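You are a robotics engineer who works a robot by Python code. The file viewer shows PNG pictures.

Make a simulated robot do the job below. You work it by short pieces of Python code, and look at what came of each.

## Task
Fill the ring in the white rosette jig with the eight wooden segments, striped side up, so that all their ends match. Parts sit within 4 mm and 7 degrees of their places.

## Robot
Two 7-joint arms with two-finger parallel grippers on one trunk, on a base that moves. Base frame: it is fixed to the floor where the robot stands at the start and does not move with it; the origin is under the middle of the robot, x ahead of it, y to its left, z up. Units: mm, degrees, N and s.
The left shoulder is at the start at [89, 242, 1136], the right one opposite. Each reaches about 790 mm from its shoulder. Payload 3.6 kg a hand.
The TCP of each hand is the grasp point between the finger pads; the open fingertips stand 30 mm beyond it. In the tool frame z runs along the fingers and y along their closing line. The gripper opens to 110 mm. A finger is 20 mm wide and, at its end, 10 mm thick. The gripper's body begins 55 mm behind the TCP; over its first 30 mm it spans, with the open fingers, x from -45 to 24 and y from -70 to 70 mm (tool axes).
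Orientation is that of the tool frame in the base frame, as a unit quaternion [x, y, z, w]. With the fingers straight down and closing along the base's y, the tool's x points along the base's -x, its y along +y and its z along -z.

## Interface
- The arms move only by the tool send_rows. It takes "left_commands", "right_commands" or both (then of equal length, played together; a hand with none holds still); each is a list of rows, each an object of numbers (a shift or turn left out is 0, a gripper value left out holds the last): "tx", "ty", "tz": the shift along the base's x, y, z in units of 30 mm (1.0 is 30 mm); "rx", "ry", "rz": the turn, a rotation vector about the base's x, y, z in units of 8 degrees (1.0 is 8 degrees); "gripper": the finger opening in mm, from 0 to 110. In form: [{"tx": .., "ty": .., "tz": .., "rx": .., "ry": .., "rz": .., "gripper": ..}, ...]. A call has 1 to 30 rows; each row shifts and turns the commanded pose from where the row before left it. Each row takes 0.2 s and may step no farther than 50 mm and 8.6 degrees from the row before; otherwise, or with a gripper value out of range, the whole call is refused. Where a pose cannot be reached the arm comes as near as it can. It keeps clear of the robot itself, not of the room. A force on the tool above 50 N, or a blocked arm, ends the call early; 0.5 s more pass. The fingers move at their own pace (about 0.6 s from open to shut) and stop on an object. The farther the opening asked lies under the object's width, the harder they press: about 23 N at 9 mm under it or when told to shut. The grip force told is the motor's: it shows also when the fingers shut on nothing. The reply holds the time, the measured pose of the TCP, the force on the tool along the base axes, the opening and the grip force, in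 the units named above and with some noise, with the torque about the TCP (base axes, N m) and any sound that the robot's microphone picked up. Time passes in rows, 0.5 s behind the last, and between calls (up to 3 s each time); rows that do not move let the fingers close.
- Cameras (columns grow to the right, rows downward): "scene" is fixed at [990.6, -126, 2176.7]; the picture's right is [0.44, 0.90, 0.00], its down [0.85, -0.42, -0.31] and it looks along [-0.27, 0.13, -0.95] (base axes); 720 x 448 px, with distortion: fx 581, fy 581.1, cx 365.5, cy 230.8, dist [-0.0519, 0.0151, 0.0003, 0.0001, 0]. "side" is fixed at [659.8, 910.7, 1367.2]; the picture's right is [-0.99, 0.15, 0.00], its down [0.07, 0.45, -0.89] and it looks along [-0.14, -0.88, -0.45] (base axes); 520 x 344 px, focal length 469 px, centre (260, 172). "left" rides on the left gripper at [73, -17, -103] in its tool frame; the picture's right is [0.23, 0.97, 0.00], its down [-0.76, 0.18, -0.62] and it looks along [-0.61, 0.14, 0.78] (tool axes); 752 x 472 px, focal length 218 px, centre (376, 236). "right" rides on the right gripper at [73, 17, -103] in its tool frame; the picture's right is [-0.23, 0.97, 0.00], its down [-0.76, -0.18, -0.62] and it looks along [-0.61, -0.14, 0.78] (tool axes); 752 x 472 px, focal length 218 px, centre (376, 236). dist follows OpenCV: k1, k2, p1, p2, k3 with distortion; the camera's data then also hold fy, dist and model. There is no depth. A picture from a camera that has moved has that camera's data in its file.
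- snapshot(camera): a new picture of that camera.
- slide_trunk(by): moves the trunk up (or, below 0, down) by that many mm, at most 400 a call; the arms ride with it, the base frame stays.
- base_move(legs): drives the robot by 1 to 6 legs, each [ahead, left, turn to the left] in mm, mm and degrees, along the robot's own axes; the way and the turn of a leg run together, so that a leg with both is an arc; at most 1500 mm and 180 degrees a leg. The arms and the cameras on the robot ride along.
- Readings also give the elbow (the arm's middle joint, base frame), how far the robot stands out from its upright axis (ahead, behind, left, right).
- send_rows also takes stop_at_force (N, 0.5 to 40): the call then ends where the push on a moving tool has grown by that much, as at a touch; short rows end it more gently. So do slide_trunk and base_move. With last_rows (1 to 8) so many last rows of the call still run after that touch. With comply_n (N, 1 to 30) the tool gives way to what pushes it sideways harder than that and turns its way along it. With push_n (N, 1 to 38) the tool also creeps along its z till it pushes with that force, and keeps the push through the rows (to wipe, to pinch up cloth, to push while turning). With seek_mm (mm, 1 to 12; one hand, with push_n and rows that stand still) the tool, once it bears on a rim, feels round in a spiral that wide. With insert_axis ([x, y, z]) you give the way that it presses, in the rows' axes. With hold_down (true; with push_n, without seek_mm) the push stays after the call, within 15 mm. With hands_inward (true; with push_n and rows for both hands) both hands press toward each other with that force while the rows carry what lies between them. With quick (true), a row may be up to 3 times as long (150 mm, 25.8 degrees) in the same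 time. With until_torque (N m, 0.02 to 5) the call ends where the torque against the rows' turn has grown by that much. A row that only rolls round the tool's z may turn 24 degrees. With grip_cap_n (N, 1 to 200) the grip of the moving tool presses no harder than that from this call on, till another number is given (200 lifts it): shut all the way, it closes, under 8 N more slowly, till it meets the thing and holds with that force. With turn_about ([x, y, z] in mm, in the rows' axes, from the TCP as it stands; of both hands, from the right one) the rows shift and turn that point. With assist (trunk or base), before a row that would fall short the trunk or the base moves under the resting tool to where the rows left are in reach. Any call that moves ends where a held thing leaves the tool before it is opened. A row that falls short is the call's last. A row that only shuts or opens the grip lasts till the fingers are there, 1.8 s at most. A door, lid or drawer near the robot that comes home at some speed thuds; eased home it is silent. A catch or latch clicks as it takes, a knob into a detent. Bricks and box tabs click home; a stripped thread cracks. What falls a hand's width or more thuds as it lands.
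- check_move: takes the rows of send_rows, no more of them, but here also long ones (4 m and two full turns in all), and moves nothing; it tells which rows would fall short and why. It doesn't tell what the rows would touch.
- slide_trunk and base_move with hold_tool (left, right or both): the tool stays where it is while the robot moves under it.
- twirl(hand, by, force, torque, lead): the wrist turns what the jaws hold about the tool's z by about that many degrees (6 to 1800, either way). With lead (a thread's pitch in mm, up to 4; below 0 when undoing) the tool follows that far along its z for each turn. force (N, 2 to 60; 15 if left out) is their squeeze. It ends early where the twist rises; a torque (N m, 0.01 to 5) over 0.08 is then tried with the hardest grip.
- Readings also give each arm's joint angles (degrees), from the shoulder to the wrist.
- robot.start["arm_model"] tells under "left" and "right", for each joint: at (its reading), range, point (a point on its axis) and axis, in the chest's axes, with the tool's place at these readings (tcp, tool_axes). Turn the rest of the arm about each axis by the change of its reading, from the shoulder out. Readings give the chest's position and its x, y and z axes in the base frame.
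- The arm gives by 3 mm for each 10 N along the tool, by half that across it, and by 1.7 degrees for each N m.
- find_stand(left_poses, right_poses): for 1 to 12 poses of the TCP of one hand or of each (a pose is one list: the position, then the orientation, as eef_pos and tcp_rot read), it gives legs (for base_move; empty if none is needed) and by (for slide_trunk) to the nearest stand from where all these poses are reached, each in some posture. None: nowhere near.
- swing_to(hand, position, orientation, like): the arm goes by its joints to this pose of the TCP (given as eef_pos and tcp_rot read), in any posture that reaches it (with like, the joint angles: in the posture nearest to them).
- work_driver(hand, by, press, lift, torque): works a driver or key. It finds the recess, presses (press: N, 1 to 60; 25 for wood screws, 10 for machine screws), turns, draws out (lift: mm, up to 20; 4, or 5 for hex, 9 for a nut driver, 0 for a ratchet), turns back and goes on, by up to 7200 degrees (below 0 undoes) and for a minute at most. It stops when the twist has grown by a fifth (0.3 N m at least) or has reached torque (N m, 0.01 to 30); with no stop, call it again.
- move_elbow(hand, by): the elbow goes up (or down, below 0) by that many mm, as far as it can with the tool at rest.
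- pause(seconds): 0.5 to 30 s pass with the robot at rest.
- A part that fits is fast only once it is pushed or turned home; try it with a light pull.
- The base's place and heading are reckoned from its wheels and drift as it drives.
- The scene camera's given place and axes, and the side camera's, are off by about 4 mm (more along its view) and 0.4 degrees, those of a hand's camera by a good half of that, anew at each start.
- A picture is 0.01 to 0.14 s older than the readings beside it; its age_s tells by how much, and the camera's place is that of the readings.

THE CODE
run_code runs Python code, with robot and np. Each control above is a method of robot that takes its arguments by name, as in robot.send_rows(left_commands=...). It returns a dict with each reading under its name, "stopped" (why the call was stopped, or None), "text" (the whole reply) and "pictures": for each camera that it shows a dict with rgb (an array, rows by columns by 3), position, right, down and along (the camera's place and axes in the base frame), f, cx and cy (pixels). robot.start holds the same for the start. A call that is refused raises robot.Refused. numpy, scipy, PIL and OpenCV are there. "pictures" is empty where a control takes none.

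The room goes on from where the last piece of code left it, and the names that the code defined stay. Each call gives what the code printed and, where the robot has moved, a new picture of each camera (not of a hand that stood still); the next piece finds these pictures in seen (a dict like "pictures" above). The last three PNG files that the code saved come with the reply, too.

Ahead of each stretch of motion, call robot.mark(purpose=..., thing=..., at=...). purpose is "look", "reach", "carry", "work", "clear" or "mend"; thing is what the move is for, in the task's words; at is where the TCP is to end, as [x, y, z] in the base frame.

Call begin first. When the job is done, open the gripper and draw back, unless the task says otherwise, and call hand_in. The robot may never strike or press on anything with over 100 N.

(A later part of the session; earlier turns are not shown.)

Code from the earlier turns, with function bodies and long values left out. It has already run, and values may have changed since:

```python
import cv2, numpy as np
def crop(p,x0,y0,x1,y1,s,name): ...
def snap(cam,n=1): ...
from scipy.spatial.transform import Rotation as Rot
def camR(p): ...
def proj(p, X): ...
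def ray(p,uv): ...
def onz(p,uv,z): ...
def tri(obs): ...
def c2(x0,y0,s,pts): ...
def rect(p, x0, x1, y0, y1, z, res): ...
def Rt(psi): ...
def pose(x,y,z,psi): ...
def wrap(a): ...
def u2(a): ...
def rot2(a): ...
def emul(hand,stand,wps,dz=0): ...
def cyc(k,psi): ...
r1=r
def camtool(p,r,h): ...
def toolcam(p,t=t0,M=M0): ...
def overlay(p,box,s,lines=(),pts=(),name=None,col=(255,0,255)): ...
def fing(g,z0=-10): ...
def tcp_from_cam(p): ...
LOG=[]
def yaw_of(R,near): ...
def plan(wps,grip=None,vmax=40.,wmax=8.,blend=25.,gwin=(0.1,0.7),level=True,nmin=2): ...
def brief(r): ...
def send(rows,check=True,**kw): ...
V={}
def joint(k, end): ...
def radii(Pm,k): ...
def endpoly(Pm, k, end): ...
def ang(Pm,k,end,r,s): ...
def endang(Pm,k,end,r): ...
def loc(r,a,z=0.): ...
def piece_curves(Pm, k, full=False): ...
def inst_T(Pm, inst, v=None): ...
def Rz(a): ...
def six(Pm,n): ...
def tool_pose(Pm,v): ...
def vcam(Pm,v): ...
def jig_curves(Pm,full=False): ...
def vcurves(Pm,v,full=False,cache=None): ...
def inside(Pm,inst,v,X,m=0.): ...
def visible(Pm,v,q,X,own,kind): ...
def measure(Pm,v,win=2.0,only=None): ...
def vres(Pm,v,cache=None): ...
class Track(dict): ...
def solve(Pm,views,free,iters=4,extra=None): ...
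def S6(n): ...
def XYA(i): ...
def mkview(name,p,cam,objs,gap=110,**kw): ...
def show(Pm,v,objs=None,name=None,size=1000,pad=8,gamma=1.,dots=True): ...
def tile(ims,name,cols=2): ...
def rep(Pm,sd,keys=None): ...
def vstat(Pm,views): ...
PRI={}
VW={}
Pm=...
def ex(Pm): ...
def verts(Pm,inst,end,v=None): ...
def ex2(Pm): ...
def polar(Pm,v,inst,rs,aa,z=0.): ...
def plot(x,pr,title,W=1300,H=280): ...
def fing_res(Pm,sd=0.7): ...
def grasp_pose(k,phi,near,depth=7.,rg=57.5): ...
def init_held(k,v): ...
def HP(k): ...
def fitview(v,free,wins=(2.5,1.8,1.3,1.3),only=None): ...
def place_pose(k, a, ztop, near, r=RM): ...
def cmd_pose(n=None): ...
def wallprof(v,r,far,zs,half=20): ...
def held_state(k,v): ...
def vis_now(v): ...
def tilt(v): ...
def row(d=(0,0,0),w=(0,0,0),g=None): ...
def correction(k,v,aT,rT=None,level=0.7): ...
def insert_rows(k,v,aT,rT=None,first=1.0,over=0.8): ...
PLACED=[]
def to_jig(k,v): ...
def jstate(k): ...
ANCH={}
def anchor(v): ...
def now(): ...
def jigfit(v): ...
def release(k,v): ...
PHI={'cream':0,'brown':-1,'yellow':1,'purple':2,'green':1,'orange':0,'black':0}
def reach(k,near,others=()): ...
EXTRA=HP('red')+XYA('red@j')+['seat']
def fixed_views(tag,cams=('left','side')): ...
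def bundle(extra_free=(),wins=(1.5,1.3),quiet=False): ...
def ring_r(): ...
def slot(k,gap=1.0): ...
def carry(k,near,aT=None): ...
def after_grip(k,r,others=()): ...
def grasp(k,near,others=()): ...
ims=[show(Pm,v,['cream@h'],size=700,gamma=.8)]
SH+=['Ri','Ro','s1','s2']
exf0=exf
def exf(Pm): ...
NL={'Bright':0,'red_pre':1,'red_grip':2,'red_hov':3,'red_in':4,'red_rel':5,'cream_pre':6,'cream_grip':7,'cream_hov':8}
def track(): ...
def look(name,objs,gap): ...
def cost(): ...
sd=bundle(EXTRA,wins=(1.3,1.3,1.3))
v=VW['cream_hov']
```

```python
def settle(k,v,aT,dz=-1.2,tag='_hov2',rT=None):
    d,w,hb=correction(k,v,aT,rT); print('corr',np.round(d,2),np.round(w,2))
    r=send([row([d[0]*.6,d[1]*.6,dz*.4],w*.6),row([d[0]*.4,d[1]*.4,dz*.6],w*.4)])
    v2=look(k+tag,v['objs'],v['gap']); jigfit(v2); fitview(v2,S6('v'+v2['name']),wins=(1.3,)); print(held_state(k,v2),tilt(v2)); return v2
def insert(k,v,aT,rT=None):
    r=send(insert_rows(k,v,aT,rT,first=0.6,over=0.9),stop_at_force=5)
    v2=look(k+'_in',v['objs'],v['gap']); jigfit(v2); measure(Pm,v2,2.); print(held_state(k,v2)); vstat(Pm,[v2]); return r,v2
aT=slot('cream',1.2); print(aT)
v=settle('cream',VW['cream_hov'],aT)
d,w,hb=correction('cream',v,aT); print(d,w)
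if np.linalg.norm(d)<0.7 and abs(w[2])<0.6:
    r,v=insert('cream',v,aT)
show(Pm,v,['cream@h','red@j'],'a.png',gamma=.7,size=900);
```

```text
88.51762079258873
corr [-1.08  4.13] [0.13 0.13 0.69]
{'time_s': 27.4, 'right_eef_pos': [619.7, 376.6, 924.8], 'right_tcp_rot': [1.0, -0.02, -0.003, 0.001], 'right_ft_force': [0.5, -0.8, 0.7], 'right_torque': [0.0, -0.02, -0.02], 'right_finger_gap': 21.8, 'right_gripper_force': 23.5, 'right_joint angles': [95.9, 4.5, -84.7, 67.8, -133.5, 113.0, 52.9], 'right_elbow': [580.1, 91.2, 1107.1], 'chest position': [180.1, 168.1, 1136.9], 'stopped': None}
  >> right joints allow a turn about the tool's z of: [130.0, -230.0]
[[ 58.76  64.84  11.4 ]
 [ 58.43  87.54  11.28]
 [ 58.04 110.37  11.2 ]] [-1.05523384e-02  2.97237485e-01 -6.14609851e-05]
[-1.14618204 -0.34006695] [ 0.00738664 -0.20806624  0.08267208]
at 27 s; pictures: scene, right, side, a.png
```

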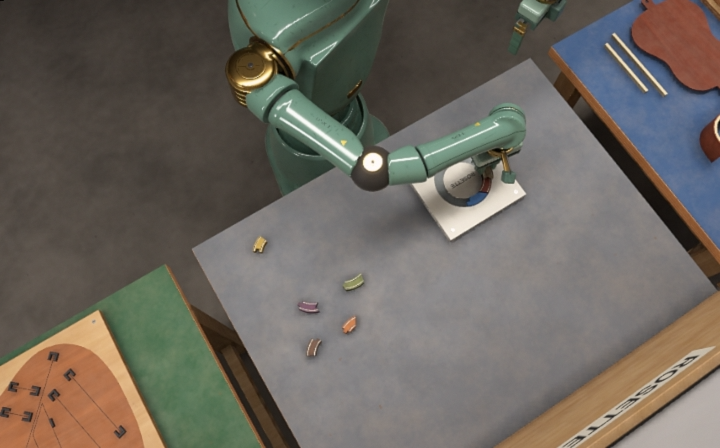

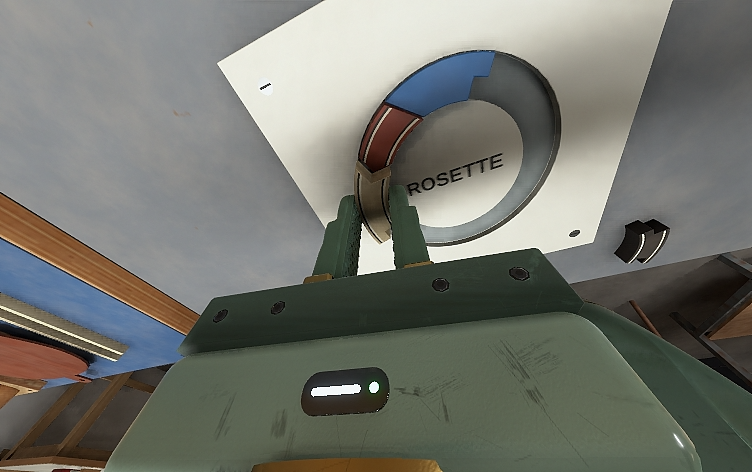

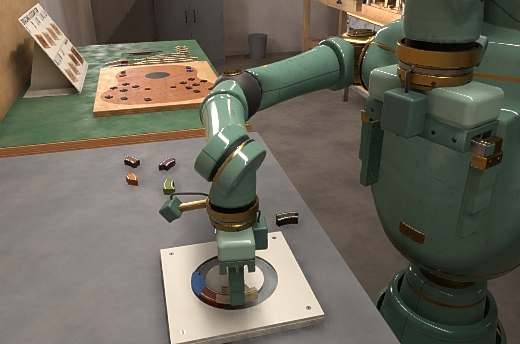

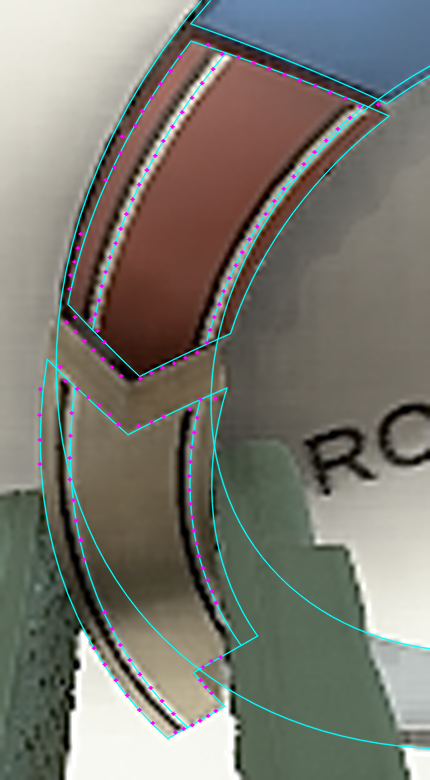

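```python
def lower_to_rim(k,v,aT,rT=None,above=1.6,level=0.):
    d,w,hb=correction(k,v,aT,rT,level); D=hb-above-0.6; n=int(np.ceil(D/2.5)); print('corr',np.round(d,2),np.round(w,2))
    r=send([row([d[0],d[1],-.2],w),row([0,0,-.4])]+[row([0,0,-D/n])]*n,stop_at_force=4)
    v2=look(k+'_rim',v['objs'],v['gap']); jigfit(v2); measure(Pm,v2,1.5); print(held_state(k,v2),tilt(v2)); return r,v2
def insert(k,v,aT,rT=None,level=0.,tag='_in'):
    d,w,hb=correction(k,v,aT,rT,level); D=hb+5.6+.7-0.6; n=int(np.ceil(D/2.)); print('corr',np.round(d,2),np.round(w,2))
    r=send([row([d[0],d[1],-.6],w)]+[row([0,0,-D/n])]*n+[row(),row()],stop_at_force=5)
    v2=look(k+tag,v['objs'],v['gap']); jigfit(v2); measure(Pm,v2,2.); print(held_state(k,v2)); vstat(Pm,[v2]); return r,v2
r,v=lower_to_rim('cream',VW['cream_hov2'],aT+.2)
d,w,hb=correction('cream',v,aT,level=0); print(d,w)
if not r['stopped'] and np.linalg.norm(d)<0.8 and abs(w[2])<0.7:
    r,v=insert('cream',v,aT)
show(Pm,v,['cream@h','red@j'],'a.png',gamma=.7,size=900); track()
```

```text
corr [-1.21 -0.33] [ 0.   -0.    0.28]
{'time_s': 29.1, 'right_eef_pos': [619.6, 376.0, 915.5], 'right_tcp_rot': [1.0, -0.017, -0.004, 0.0], 'right_ft_force': [-0.5, 0.1, 0.6], 'right_torque': [-0.01, 0.01, 0.05], 'right_finger_gap': 21.8, 'right_gripper_force': 22.7, 'right_joint angles': [94.9, 4.5, -85.0, 68.0, -133.7, 112.0, 53.1], 'right_elbow': [579.9, 91.6, 1102.6], 'chest position': [180.2, 168.1, 1136.9], 'stopped': None}
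  >> right joints allow a turn about the tool's z of: [130.0, -230.0]
[[ 58.27  66.16   1.66]
 [ 58.31  88.98   1.58]
 [ 58.3  111.79   1.55]] [-4.81748222e-02  4.21887429e-01 -2.31450309e-04]
[ 0.45373874 -0.2693582 ] [ 0.         -0.         -0.42567397]
corr [ 0.45 -0.27] [ 0.   -0.   -0.43]
{'time_s': 30.6, 'right_eef_pos': [620.1, 376.2, 907.2], 'right_tcp_rot': [1.0, -0.022, -0.005, 0.002], 'right_ft_force': [-0.6, -1.3, -0.3], 'right_torque': [-0.05, 0.01, -0.02], 'right_finger_gap': 21.8, 'right_gripper_force': 23.1, 'right_joint angles': [94.2, 4.4, -85.2, 67.4, -134.0, 111.4, 53.6], 'right_elbow': [582.3, 90.1, 1095.9], 'chest position': [180.1, 167.9, 1136.9], 'stopped': None}
  >> right_mean force: [-0.27, -1.0, 0.2]
  >> right joints allow a turn about the tool's z of: [130.0, -230.0]
[[ 58.38  65.02  -5.15]
 [ 58.17  87.84  -5.23]
 [ 57.94 110.75  -5.25]]
cream_in 388 mad 0.72 [ 1.17 -0.97 -0.69 -0.04  0.06 -0.03]
Bright vis [ 574.68  131.64 1148.07] [-0.07  0.12  0.07] read [ 574.9  131.6 1149.6]
red_pre vis [ 575.15  132.   1149.22] [-0.01  0.22 -0.02] read [ 575.4   130.91 1150.6 ]
red_grip vis [ 574.6   131.51 1149.01] [ 0.1   0.44 -0.29] read [ 576.61  131.13 1150.65]
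red_hov vis [ 574.36  131.04 1149.68] [ 0.19 -0.1   0.07] read [ 574.39  131.27 1150.46]
red_in vis [ 574.05  130.89 1149.63] [ 0.31 -0.07  0.25] read [ 572.69  130.71 1150.59]
red_rel vis [ 574.15  130.92 1149.57] [-0.12  0.24  0.24] read [ 575.19  130.91 1151.59]
cream_pre vis [ 575.44  131.63 1149.97] [ 0.28  0.29 -0.24] read [ 574.79  129.57 1150.95]
cream_grip vis [ 574.94  132.9  1148.99] [0.12 0.12 0.06] read [ 574.07  131.35 1150.55]
cream_hov vis [ 574.7   131.11 1149.01] [-0.06 -0.27 -0.22] read [ 574.41  130.71 1150.39]
cream_hov2 vis [ 575.95  131.42 1148.95] [-0.01  0.08 -0.3 ] read [ 575.09  131.18 1150.19]
cream_rim vis [ 575.77  131.7  1148.93] [-0.05  0.21 -0.08] read [ 576.2   130.91 1150.58]
cream_in vis [ 576.47  131.85 1150.  ] [-0.14  0.22 -0.19] read [ 576.25  131.38 1150.16]
at 31 s; pictures: scene, right, side, a.png
```

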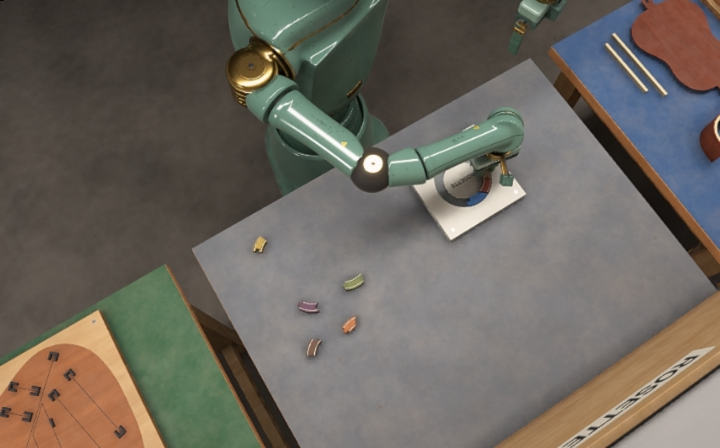

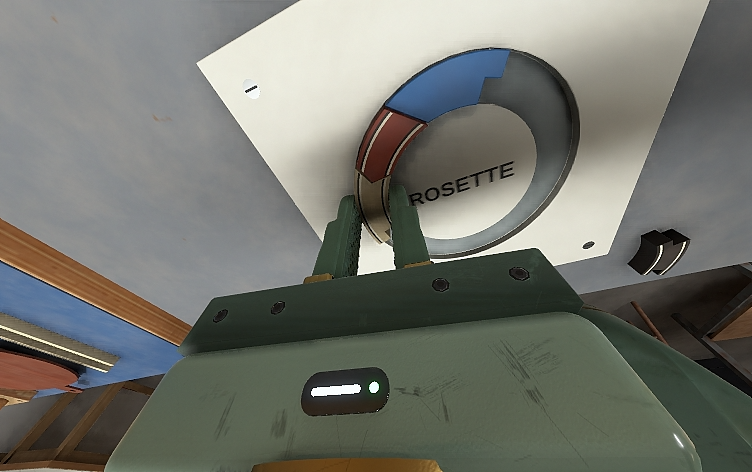

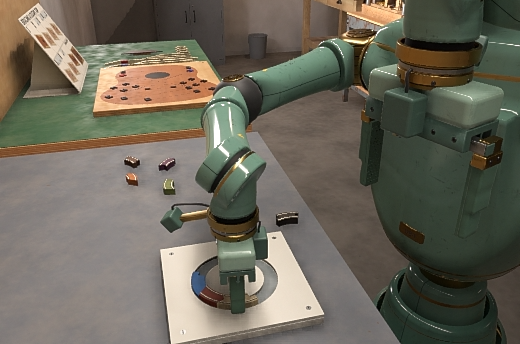

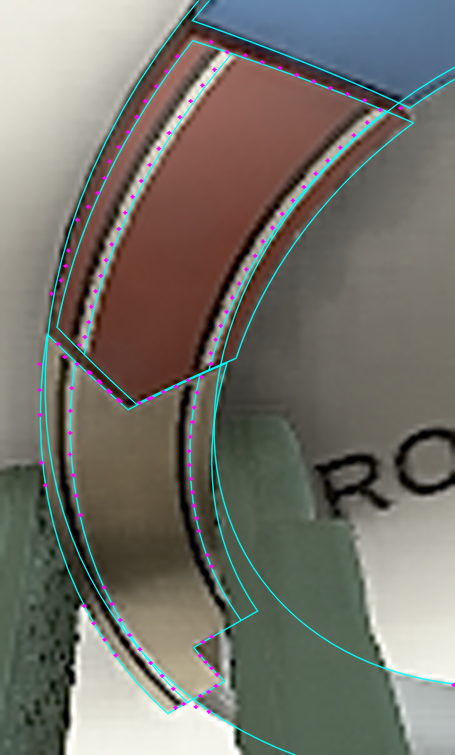

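```python
v=release('cream',VW['cream_in'])
v1=v
v=reach('brown',-45,['purple','green','orange'])
fixed_views('F2'); EXTRA+=XYA('cream@j')
sd=bundle(EXTRA,wins=(2,1.3))
for k in ['red','cream']: print(jstate(k))
print(held_state('cream',VW['cream_in'])); vstat(Pm,[VW['cream_in']])
show(Pm,v1,['red@j','cream@j'],'a.png',gamma=.7,size=900)
tile([show(Pm,v,[i],size=600) for i in v['objs'] if 0<proj(vcam(Pm,v),inst_T(Pm,i)[0])[1]<472 and 0<proj(vcam(Pm,v),inst_T(Pm,i)[0])[0]<752],'b.png')
```

```text
{'time_s': 32.2, 'right_eef_pos': [620.2, 377.9, 930.2], 'right_tcp_rot': [1.0, -0.021, -0.003, -0.002], 'right_ft_force': [0.2, 0.1, -0.5], 'right_torque': [-0.03, 0.03, -0.01], 'right_finger_gap': 45.4, 'right_gripper_force': 0.0, 'right_joint angles': [96.4, 4.8, -84.7, 68.4, -133.1, 113.0, 53.3], 'right_elbow': [581.8, 89.2, 1110.1], 'chest position': [180.1, 168.1, 1136.9], 'stopped': None}
  >> right joints allow a turn about the tool's z of: [130.0, -230.0]
[[ 58.04  64.92   9.36]
 [ 57.92  87.86   9.36]
 [ 57.82 110.84   9.36]]
{'time_s': 36.5, 'right_eef_pos': [814.7, -173.9, 924.7], 'right_tcp_rot': [0.389, 0.921, 0.002, 0.0], 'right_ft_force': [-0.1, 0.1, -0.4], 'right_torque': [0.01, -0.02, -0.01], 'right_finger_gap': 45.4, 'right_gripper_force': 0.1, 'right_joint angles': [108.8, 70.4, -105.5, 66.8, -114.9, 100.1, -144.8], 'right_elbow': [533.2, -247.4, 1145.3], 'chest position': [179.4, 166.4, 1139.5], 'stopped': None}
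  >> right joints allow a turn about the tool's z of: [320.0, -30.0]
vbrown_pre_0 -0.58(0.10), vbrown_pre_1 0.06(0.10), vbrown_pre_2 -0.48(0.12), vbrown_pre_3 0.18(0.10), vbrown_pre_4 0.15(0.09), vbrown_pre_5 -0.13(0.03)
mright_0 1.40(0.22), mright_1 1.27(0.19), mright_2 0.85(0.33), mright_3 0.16(0.04), mright_4 -0.10(0.06), mright_5 -0.00(0.06), cxright 0.04(0.10), cyright 0.20(0.20), fright -0.53(0.21), jx 616.27(0.23), jy 319.43(0.20), jz 874.88(0.34), ja 5.24(0.05), jH 109.99(0.01), jRi 46.87(0.02), jRo 69.26(0.02), blue_a 5.27(0.08), blue_h 4.23(0.11), zt 871.92(0.35), h 14.60(0.05), seat 9.43(0.08), d_step 4.02(0.02), d_tongue 3.52(0.03), d_slant 5.37(0.05), d_vee 3.68(0.04), c_step 0.30(0.03), w_tongue 4.16(0.04), e 0.92(0.05), L_blue 43.82(0.12), L_black 39.68(0.10), L_orange 32.13(0.16), L_green 45.37(0.51), L_purple 40.27(0.07), L_yellow 30.80(0.11), L_brown 37.29(0.11), L_cream 45.87(0.09), L_red 36.45(0.07), Ri 47.25(0.03), Ro 68.75(0.03), s1 50.03(0.02), s2 65.03(0.02)
cream_in 387 mad 0.49 [ 0.43 -0.94 -0.61 -0.01  0.   -0.03]
cream_rel 357 mad 0.50 [ 1.69 -0.37  0.33  0.07 -0.13 -0.07]
brown_pre 279 mad 0.33 [-0.41  0.37 -0.27  0.    0.01  0.  ]
F2left 409 mad 0.32 [ 0.41 -0.5  -0.01 -0.08  0.05 -0.02]
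F2side 409 mad 0.32 [ 0.07  0.28 -0.1  -0.02  0.01  0.01]
sumL 351.69861314329006
[[57.72 27.79  9.43]
 [57.62 46.12  9.43]
 [57.56 64.47  9.43]]
[[ 58.    64.94   9.43]
 [ 57.85  87.91   9.43]
 [ 57.72 110.93   9.43]]
[[ 58.18  65.11  -5.18]
 [ 58.01  88.    -5.29]
 [ 57.85 110.96  -5.33]]
cream_in 387 mad 0.49 [ 0.43 -0.94 -0.61 -0.01  0.   -0.03]
at 36 s; pictures: scene, right, side, a.png, b.png
```

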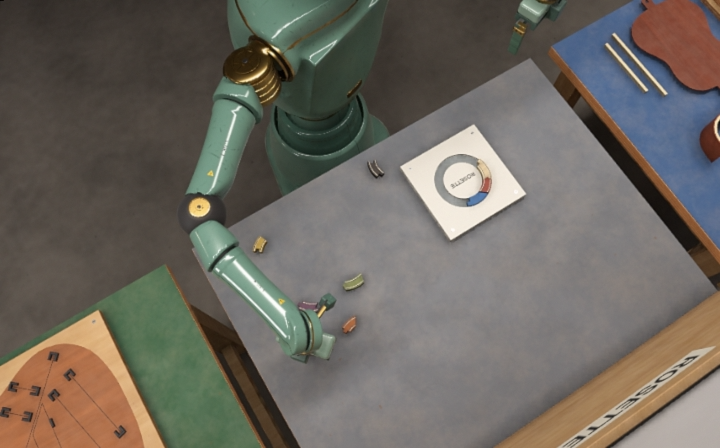

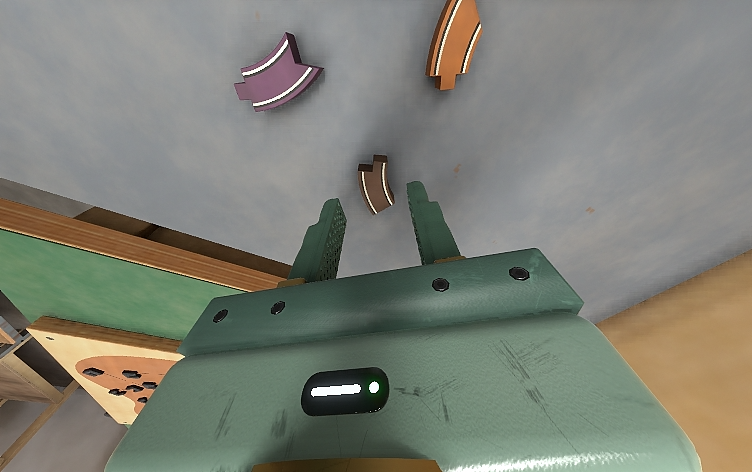

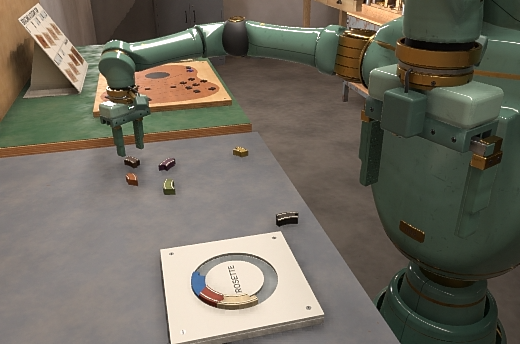

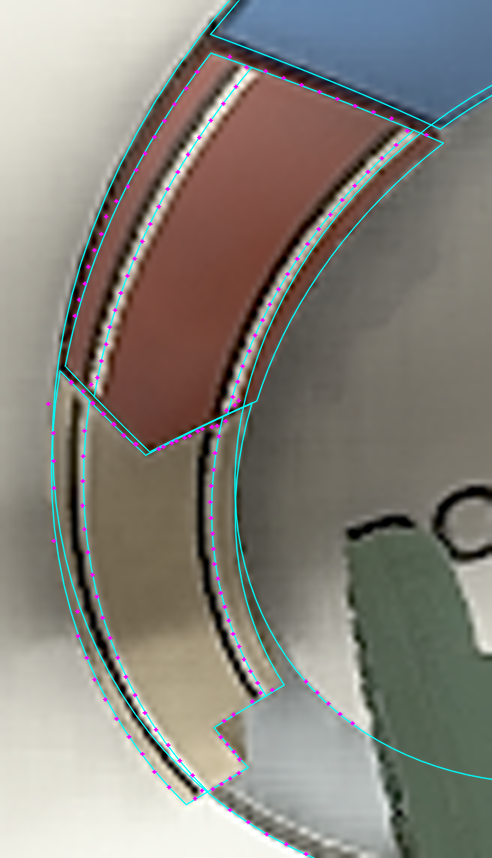

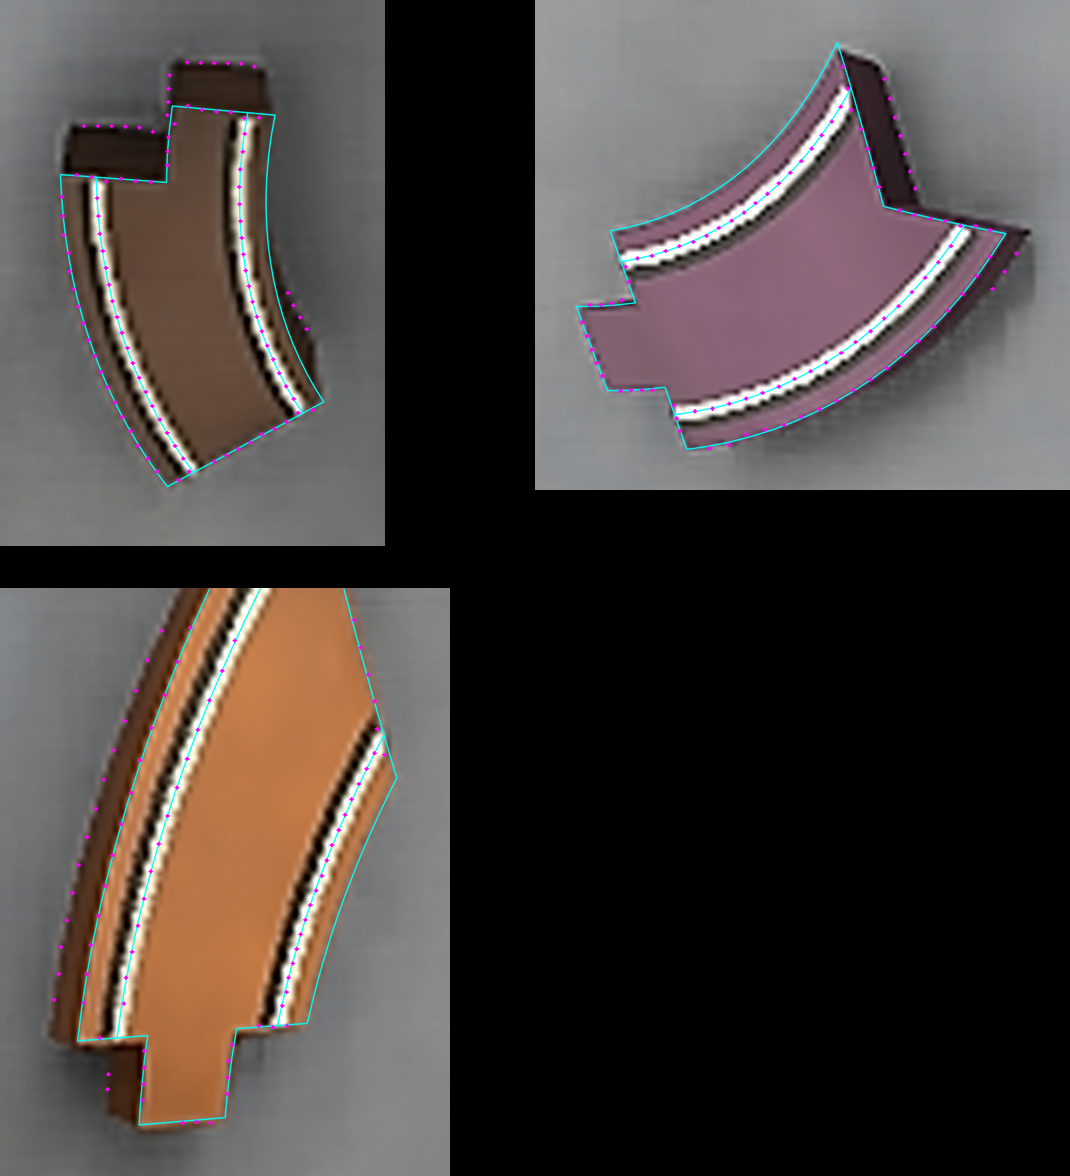

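```python
JA=dict(t=np.array([574.8,131.2,1149.3]),w=np.array([.05,.05,0.]))
def carry(k,near,aT=None,rT=None):
    ANCH['t']=JA['t']; tc,Rc=cmd_pose(); ANCH['R']=Rc.inv()*Rot.from_rotvec(np.radians(JA['w']))*Rc*Rt(24.6)
    aT=aT or slot(k); g=place_pose(k,aT,Pm['jz']+15+12.,near,rT or ring_r()); t,R,psi=now()
    d=(g[:2]-t[:2]); D=np.linalg.norm(d); d/=D; dp=g[3]-psi
    rows=plan([[t[0],t[1],942,psi+dp*.03],[*g[:2],952,g[3]],g+[0,0,3,0]],blend=22)+[row([0,0,-3])]
    robot.mark(purpose='carry',thing=k+' wooden segment',at=[float(g[0]),float(g[1]),float(g[2]-18)])
    r=send(rows); v=look(k+'_hov',['jig','blue@j']+PLACED+[k+'@h']+(['black@t'] if k!='black' else []),r['right_finger_gap']+2); jigfit(v); return r,v
r,v=grasp('brown',-45,['purple','orange'])
ims=[show(Pm,v,['brown@h'],size=700,gamma=.7)]
if 19<r['right_finger_gap']<24:
    r,v=carry('brown',-139,slot('brown',1.3),57.95)
    sd=bundle(EXTRA,wins=(2,1.3)); rep(Pm,sd,HP('brown'))
    ims.append(show(Pm,v,['brown@h','cream@j'],size=900,gamma=.7)); print(jstate('cream'),held_state('brown',v),ring_r(),tilt(v))
tile(ims,'a.png')
```

```text
to grasp [  0.04   0.19 -28.6   -0.13]
{'time_s': 38.3, 'right_eef_pos': [814.1, -173.3, 897.2], 'right_tcp_rot': [0.389, 0.921, 0.0, 0.004], 'right_ft_force': [-0.4, 0.9, -0.4], 'right_torque': [0.02, 0.01, 0.0], 'right_finger_gap': 21.8, 'right_gripper_force': 22.9, 'right_joint angles': [104.5, 69.8, -105.0, 66.5, -113.2, 95.2, -142.1], 'right_elbow': [538.6, -246.8, 1140.3], 'chest position': [179.3, 166.3, 1139.5], 'stopped': None}
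  >> right_mean force: [0.12, -0.01, 0.21]
  >> right joints allow a turn about the tool's z of: [320.0, -30.0]
brown@hx -1.86(0.14), brown@hy -0.73(0.06), brown@hz 23.75(0.24), brown@ha -88.81(0.20), brown@hrx -0.06(0.28), brown@hry 0.06(0.28)
brown_grip 246 mad 0.42 [ 0.59  1.42 -0.25 -0.    0.09  0.09]
{'time_s': 42.6, 'right_eef_pos': [581.9, 364.2, 928.2], 'right_tcp_rot': [0.94, 0.342, 0.0, 0.001], 'right_ft_force': [0.5, -1.0, 0.5], 'right_torque': [-0.03, 0.02, 0.03], 'right_finger_gap': 21.8, 'right_gripper_force': 22.9, 'right_joint angles': [97.6, 7.5, -88.3, 79.5, -129.5, 110.5, 20.9], 'right_elbow': [585.8, 76.3, 1118.2], 'chest position': [179.3, 166.6, 1139.1], 'stopped': None}
  >> right joints allow a turn about the tool's z of: [170.0, -200.0]
mright_0 1.42(0.22), mright_1 1.39(0.18), mright_2 0.85(0.31), mright_3 0.16(0.04), mright_4 -0.09(0.06), mright_5 0.00(0.06), cxright 0.12(0.09), cyright 0.11(0.20), fright -0.57(0.21), jx 616.24(0.21), jy 319.39(0.19), jz 874.90(0.31), ja 5.23(0.05), jH 109.99(0.01), jRi 46.87(0.02), jRo 69.26(0.02), blue_a 5.24(0.07), blue_h 4.28(0.10), zt 871.95(0.32), h 14.61(0.05), seat 9.38(0.07), d_step 4.02(0.02), d_tongue 3.50(0.02), d_slant 5.37(0.04), d_vee 3.68(0.04), c_step 0.31(0.03), w_tongue 4.16(0.03), e 0.95(0.04), L_blue 43.83(0.12), L_black 39.67(0.10), L_orange 32.39(0.12), L_green 45.33(0.51), L_purple 40.24(0.06), L_yellow 30.80(0.11), L_brown 37.34(0.09), L_cream 45.87(0.08), L_red 36.52(0.06), Ri 47.24(0.02), Ro 68.76(0.02), s1 50.03(0.02), s2 65.03(0.02)
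brown_pre 283 mad 0.34 [-0.58  0.15 -0.22 -0.01 -0.02 -0.  ]
F2left 409 mad 0.32 [ 0.42 -0.45 -0.05 -0.09  0.06 -0.01]
F2side 410 mad 0.32 [ 0.08  0.33 -0.15 -0.02  0.02  0.01]
brown_grip 241 mad 0.37 [ 0.37  1.07 -0.14  0.    0.    0.03]
brown_hov 398 mad 0.38 [ 0.56 -0.72  0.38  0.09 -0.07  0.13]
sumL 351.9913143999429
brown@hx -1.86(0.20), brown@hy -0.70(0.14), brown@hz 23.77(0.32), brown@ha -88.79(0.16), brown@hrx -0.20(0.26), brown@hry 0.22(0.26)
[[ 58.04  65.05   9.38]
 [ 57.92  87.99   9.38]
 [ 57.82 110.98   9.38]] [[ 58.92 110.3   13.21]
 [ 58.14 128.78  13.1 ]
 [ 57.34 147.51  13.02]] 58.06730899347575 [ 6.81077315e-03 -1.24846423e-01  6.54847988e-05]
at 43 s; pictures: scene, right, side, a.png
```

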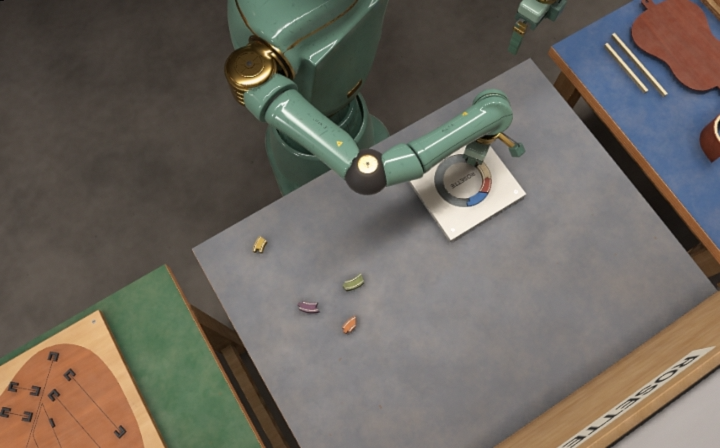

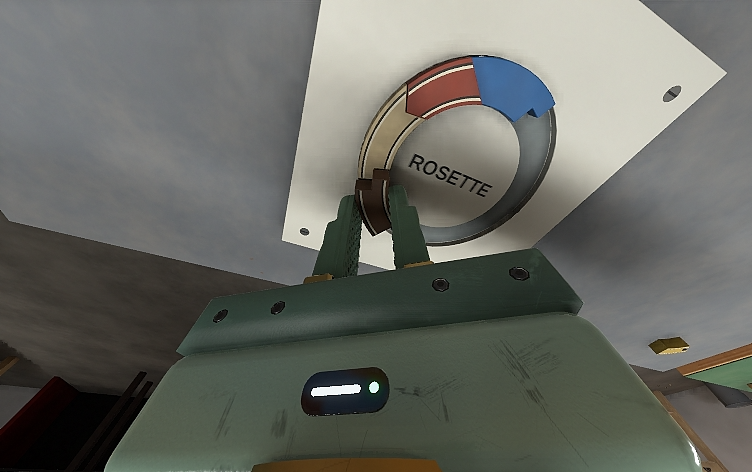

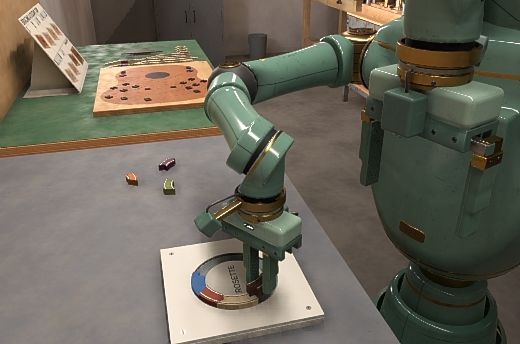

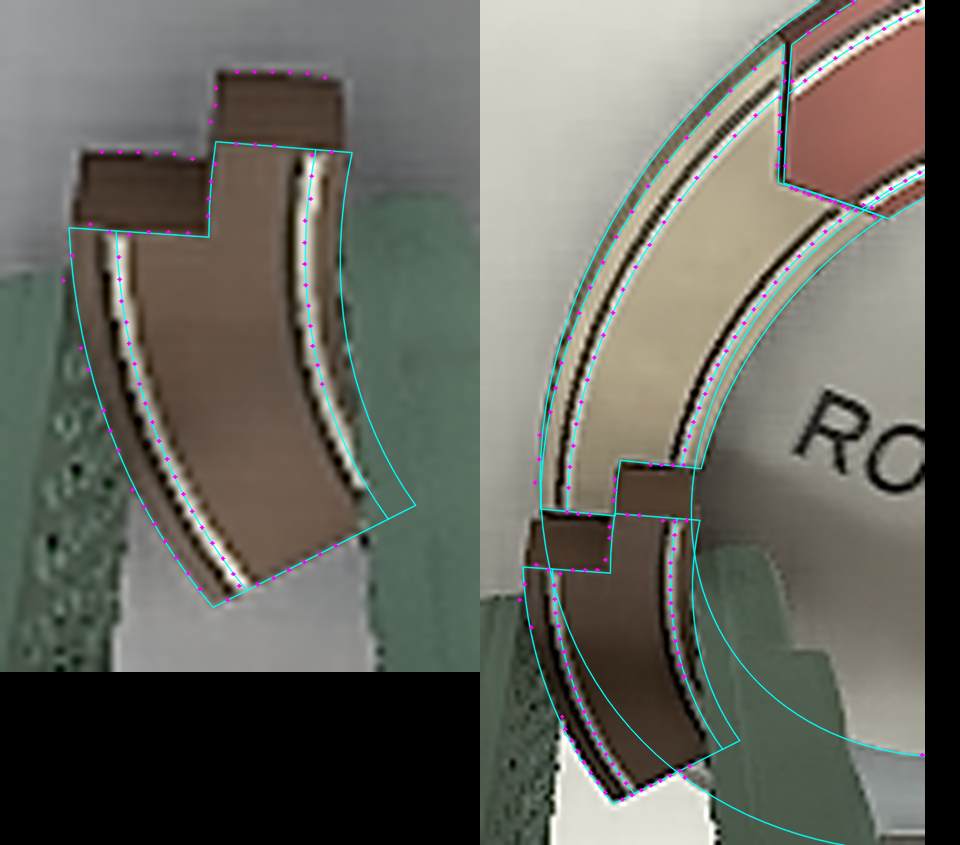

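```python
def settle(k,v,aT,dz=-1.2,tag='_hov2',rT=None,level=0.):
    d,w,hb=correction(k,v,aT,rT,level); print('corr',np.round(d,2),np.round(w,2))
    r=send([row([d[0]*.6,d[1]*.6,dz*.3],w*.6),row([d[0]*.4,d[1]*.4,dz*.3],w*.4),row([0,0,dz*.4])])
    v2=look(k+tag,v['objs'],v['gap']); jigfit(v2); fitview(v2,S6('v'+v2['name']),wins=(1.3,)); print(held_state(k,v2),tilt(v2)); return v2
def jigfit(v):
    fitview(v,S6('v'+v['name']),wins=(4,2.5,1.5),only=lambda i,k:i=='jig')
    return fitview(v,S6('v'+v['name']),wins=(1.5,),only=lambda i,k:i in ['jig','blue@j']+PLACED[:-1])
def brief(r):
    print({k.replace('right_',''):r[k] for k in ['time_s','right_eef_pos','right_ft_force','right_mean force','right_finger_gap','stopped'] if k in r})
    known=('time_s','left_','right_eef','right_tcp','right_ft','right_torque','right_finger','right_gripper','right_joint','right_elbow','trunk travel','robot x','stands','chest','right_mean force','right joints allow')
    for l in r['text'].split('\n'):
        if not l.startswith(known): print('  >>',l)
k='brown'; rT=57.98
v=settle(k,VW['brown_hov'],slot(k,1.5),dz=-2,rT=rT)
hs=held_state(k,v); gap=hs[0,1]-jstate('cream')[2,1]
aT=slot(k,float(np.clip(gap,1.1,1.7))); d,w,hb=correction(k,v,aT,rT,0); print(gap,d,w)
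if np.linalg.norm(d)<1.0:
    r,v=lower_to_rim(k,v,aT,rT)
    hs=held_state(k,v); gap=hs[0,1]-jstate('cream')[2,1]; aT=slot(k,float(np.clip(gap,.7,1.1))); d,w,hb=correction(k,v,aT,rT,0); print(gap,d,w)
    if not r['stopped'] and np.linalg.norm(d)<1.0:
        r,v=insert(k,v,aT,rT)
show(Pm,v,[k+'@h','cream@j'],'a.png',gamma=.7,size=900);
```

```text
corr [-1.72 -1.65] [-0.    0.   -0.08]
{'time_s': 43.4, 'eef_pos': [581.3, 362.7, 925.1], 'ft_force': [-0.5, 1.5, 0.0], 'finger_gap': 21.8, 'stopped': None}
[[ 57.9  113.13  10.24]
 [ 58.25 131.77  10.15]
 [ 58.58 150.3   10.1 ]] [-4.88466242e-02 -7.27974602e-02  1.83901852e-05]
2.1499999999999915 [0.50895157 0.11423577] [0.         0.         0.60525972]
corr [0.51 0.11] [0.   0.   0.61]
{'time_s': 45.0, 'eef_pos': [580.2, 363.9, 916.8], 'ft_force': [-0.1, -0.3, -0.3], 'finger_gap': 21.8, 'stopped': None}
[[ 57.36 111.82   1.67]
 [ 57.16 130.73   1.59]
 [ 57.04 149.7    1.55]] [-6.38476650e-02 -4.71648598e-02 -3.41253311e-06]
0.8399999999999892 [-0.32295589  0.77380146] [ 0.          0.         -0.76355214]
corr [-0.32  0.77] [ 0.    0.   -0.76]
{'time_s': 46.6, 'eef_pos': [581.3, 363.9, 908.9], 'ft_force': [0.3, -0.6, -0.3], 'mean force': [0.4, 0.11, -0.35], 'finger_gap': 21.8, 'stopped': None}
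[[ 58.33 111.68  -4.97]
 [ 58.19 130.26  -5.03]
 [ 58.03 148.9   -5.07]]
brown_in 371 mad 0.63 [ 0.66  0.88  1.25  0.15 -0.07  0.09]
at 47 s; pictures: scene, right, side, a.png
```

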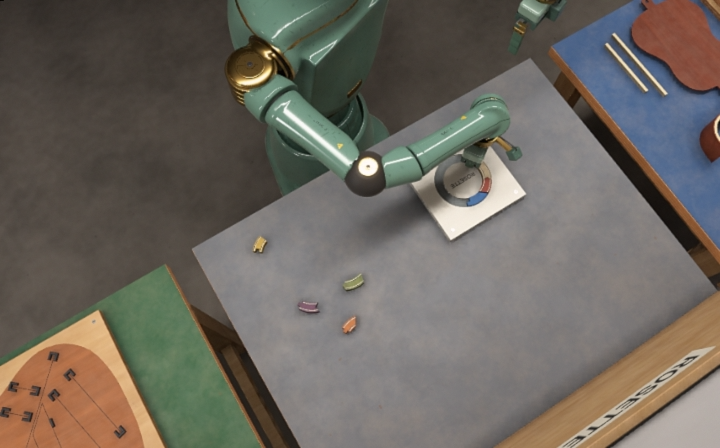

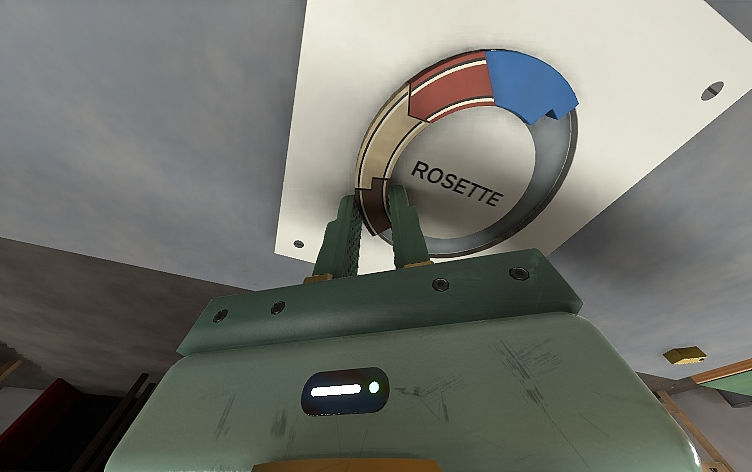

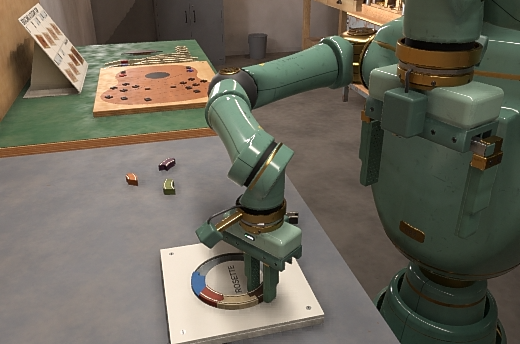

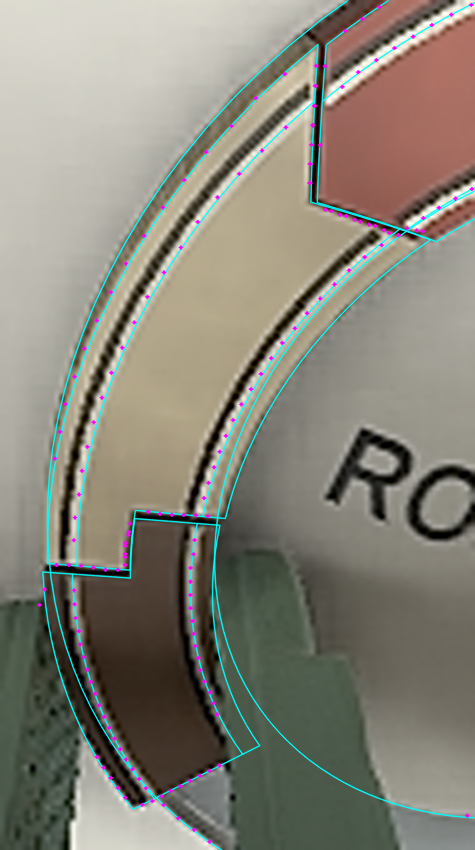

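```python
v1=release('brown',VW['brown_in'])
v=reach('yellow',-48,['purple','green','orange'])
fixed_views('F3'); EXTRA+=XYA('brown@j')
sd=bundle(EXTRA,wins=(2,1.3))
for k in ['red','cream','brown']: print(jstate(k))
def inview(v):
    q=vcam(Pm,v); out=[]
    for i in v['objs']:
        if i=='jig': continue
        X=inst_T(Pm,i,v)[0]; uv=proj(q,X)
        if 0<uv[0]<752 and 0<uv[1]<472 and (X-q['position'])@q['along']>10: out.append(i)
    return out
show(Pm,v1,['brown@j','cream@j'],'a.png',gamma=.7,size=900)
tile([show(Pm,v,[i],size=600) for i in inview(v)],'b.png')
```

```text
{'time_s': 48.0, 'eef_pos': [579.6, 363.4, 930.8], 'ft_force': [0.0, -0.2, -0.2], 'finger_gap': 45.6, 'stopped': None}
[[ 58.16 111.21   9.38]
 [ 58.08 129.84   9.38]
 [ 57.98 148.5    9.38]]
{'time_s': 51.8, 'eef_pos': [543.1, -185.7, 926.1], 'ft_force': [0.9, 0.4, 0.3], 'finger_gap': 45.6, 'stopped': None}
vyellow_pre_0 0.89(0.07), vyellow_pre_1 0.92(0.16), vyellow_pre_2 0.18(0.25), vyellow_pre_3 -0.14(0.07), vyellow_pre_4 0.12(0.04), vyellow_pre_5 0.14(0.03)
mright_0 1.44(0.20), mright_1 1.51(0.17), mright_2 0.86(0.30), mright_3 0.16(0.04), mright_4 -0.08(0.06), mright_5 -0.02(0.05), cxright 0.23(0.08), cyright -0.04(0.19), fright -0.64(0.21), jx 616.10(0.19), jy 319.34(0.17), jz 874.87(0.30), ja 5.23(0.05), jH 109.99(0.01), jRi 46.87(0.02), jRo 69.27(0.02), blue_a 5.23(0.07), blue_h 4.38(0.07), zt 871.95(0.31), h 14.67(0.04), seat 9.39(0.06), d_step 4.03(0.02), d_tongue 3.50(0.02), d_slant 5.36(0.04), d_vee 3.69(0.03), c_step 0.33(0.02), w_tongue 4.16(0.03), e 0.94(0.04), L_blue 43.81(0.12), L_black 39.66(0.10), L_orange 32.39(0.10), L_green 46.29(0.38), L_purple 40.29(0.06), L_yellow 30.85(0.09), L_brown 37.57(0.07), L_cream 45.88(0.06), L_red 36.92(0.05), Ri 47.27(0.02), Ro 68.74(0.02),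 s1 50.00(0.02), s2 65.01(0.02)
brown_in 380 mad 0.56 [ 0.55  0.81  1.14  0.17 -0.03  0.06]
brown_rel 425 mad 0.44 [ 0.91 -0.71  0.81  0.11 -0.05  0.01]
yellow_pre 259 mad 0.38 [ 0.69  0.53 -0.31 -0.15  0.01  0.07]
F3left 444 mad 0.30 [ 0.3  -0.48 -0.1  -0.07  0.05 -0.  ]
F3side 439 mad 0.30 [-0.05  0.18 -0.06 -0.01  0.04  0.04]
sumL 353.66129291182676
[[57.83 27.86  9.39]
 [57.71 46.39  9.39]
 [57.61 64.96  9.39]]
[[ 58.07  65.15   9.39]
 [ 58.06  88.07   9.39]
 [ 58.03 110.99   9.39]]
[[ 58.26 111.1    9.39]
 [ 58.14 129.82   9.39]
 [ 58.   148.58   9.39]]
at 52 s; pictures: scene, right, side, a.png, b.png
```

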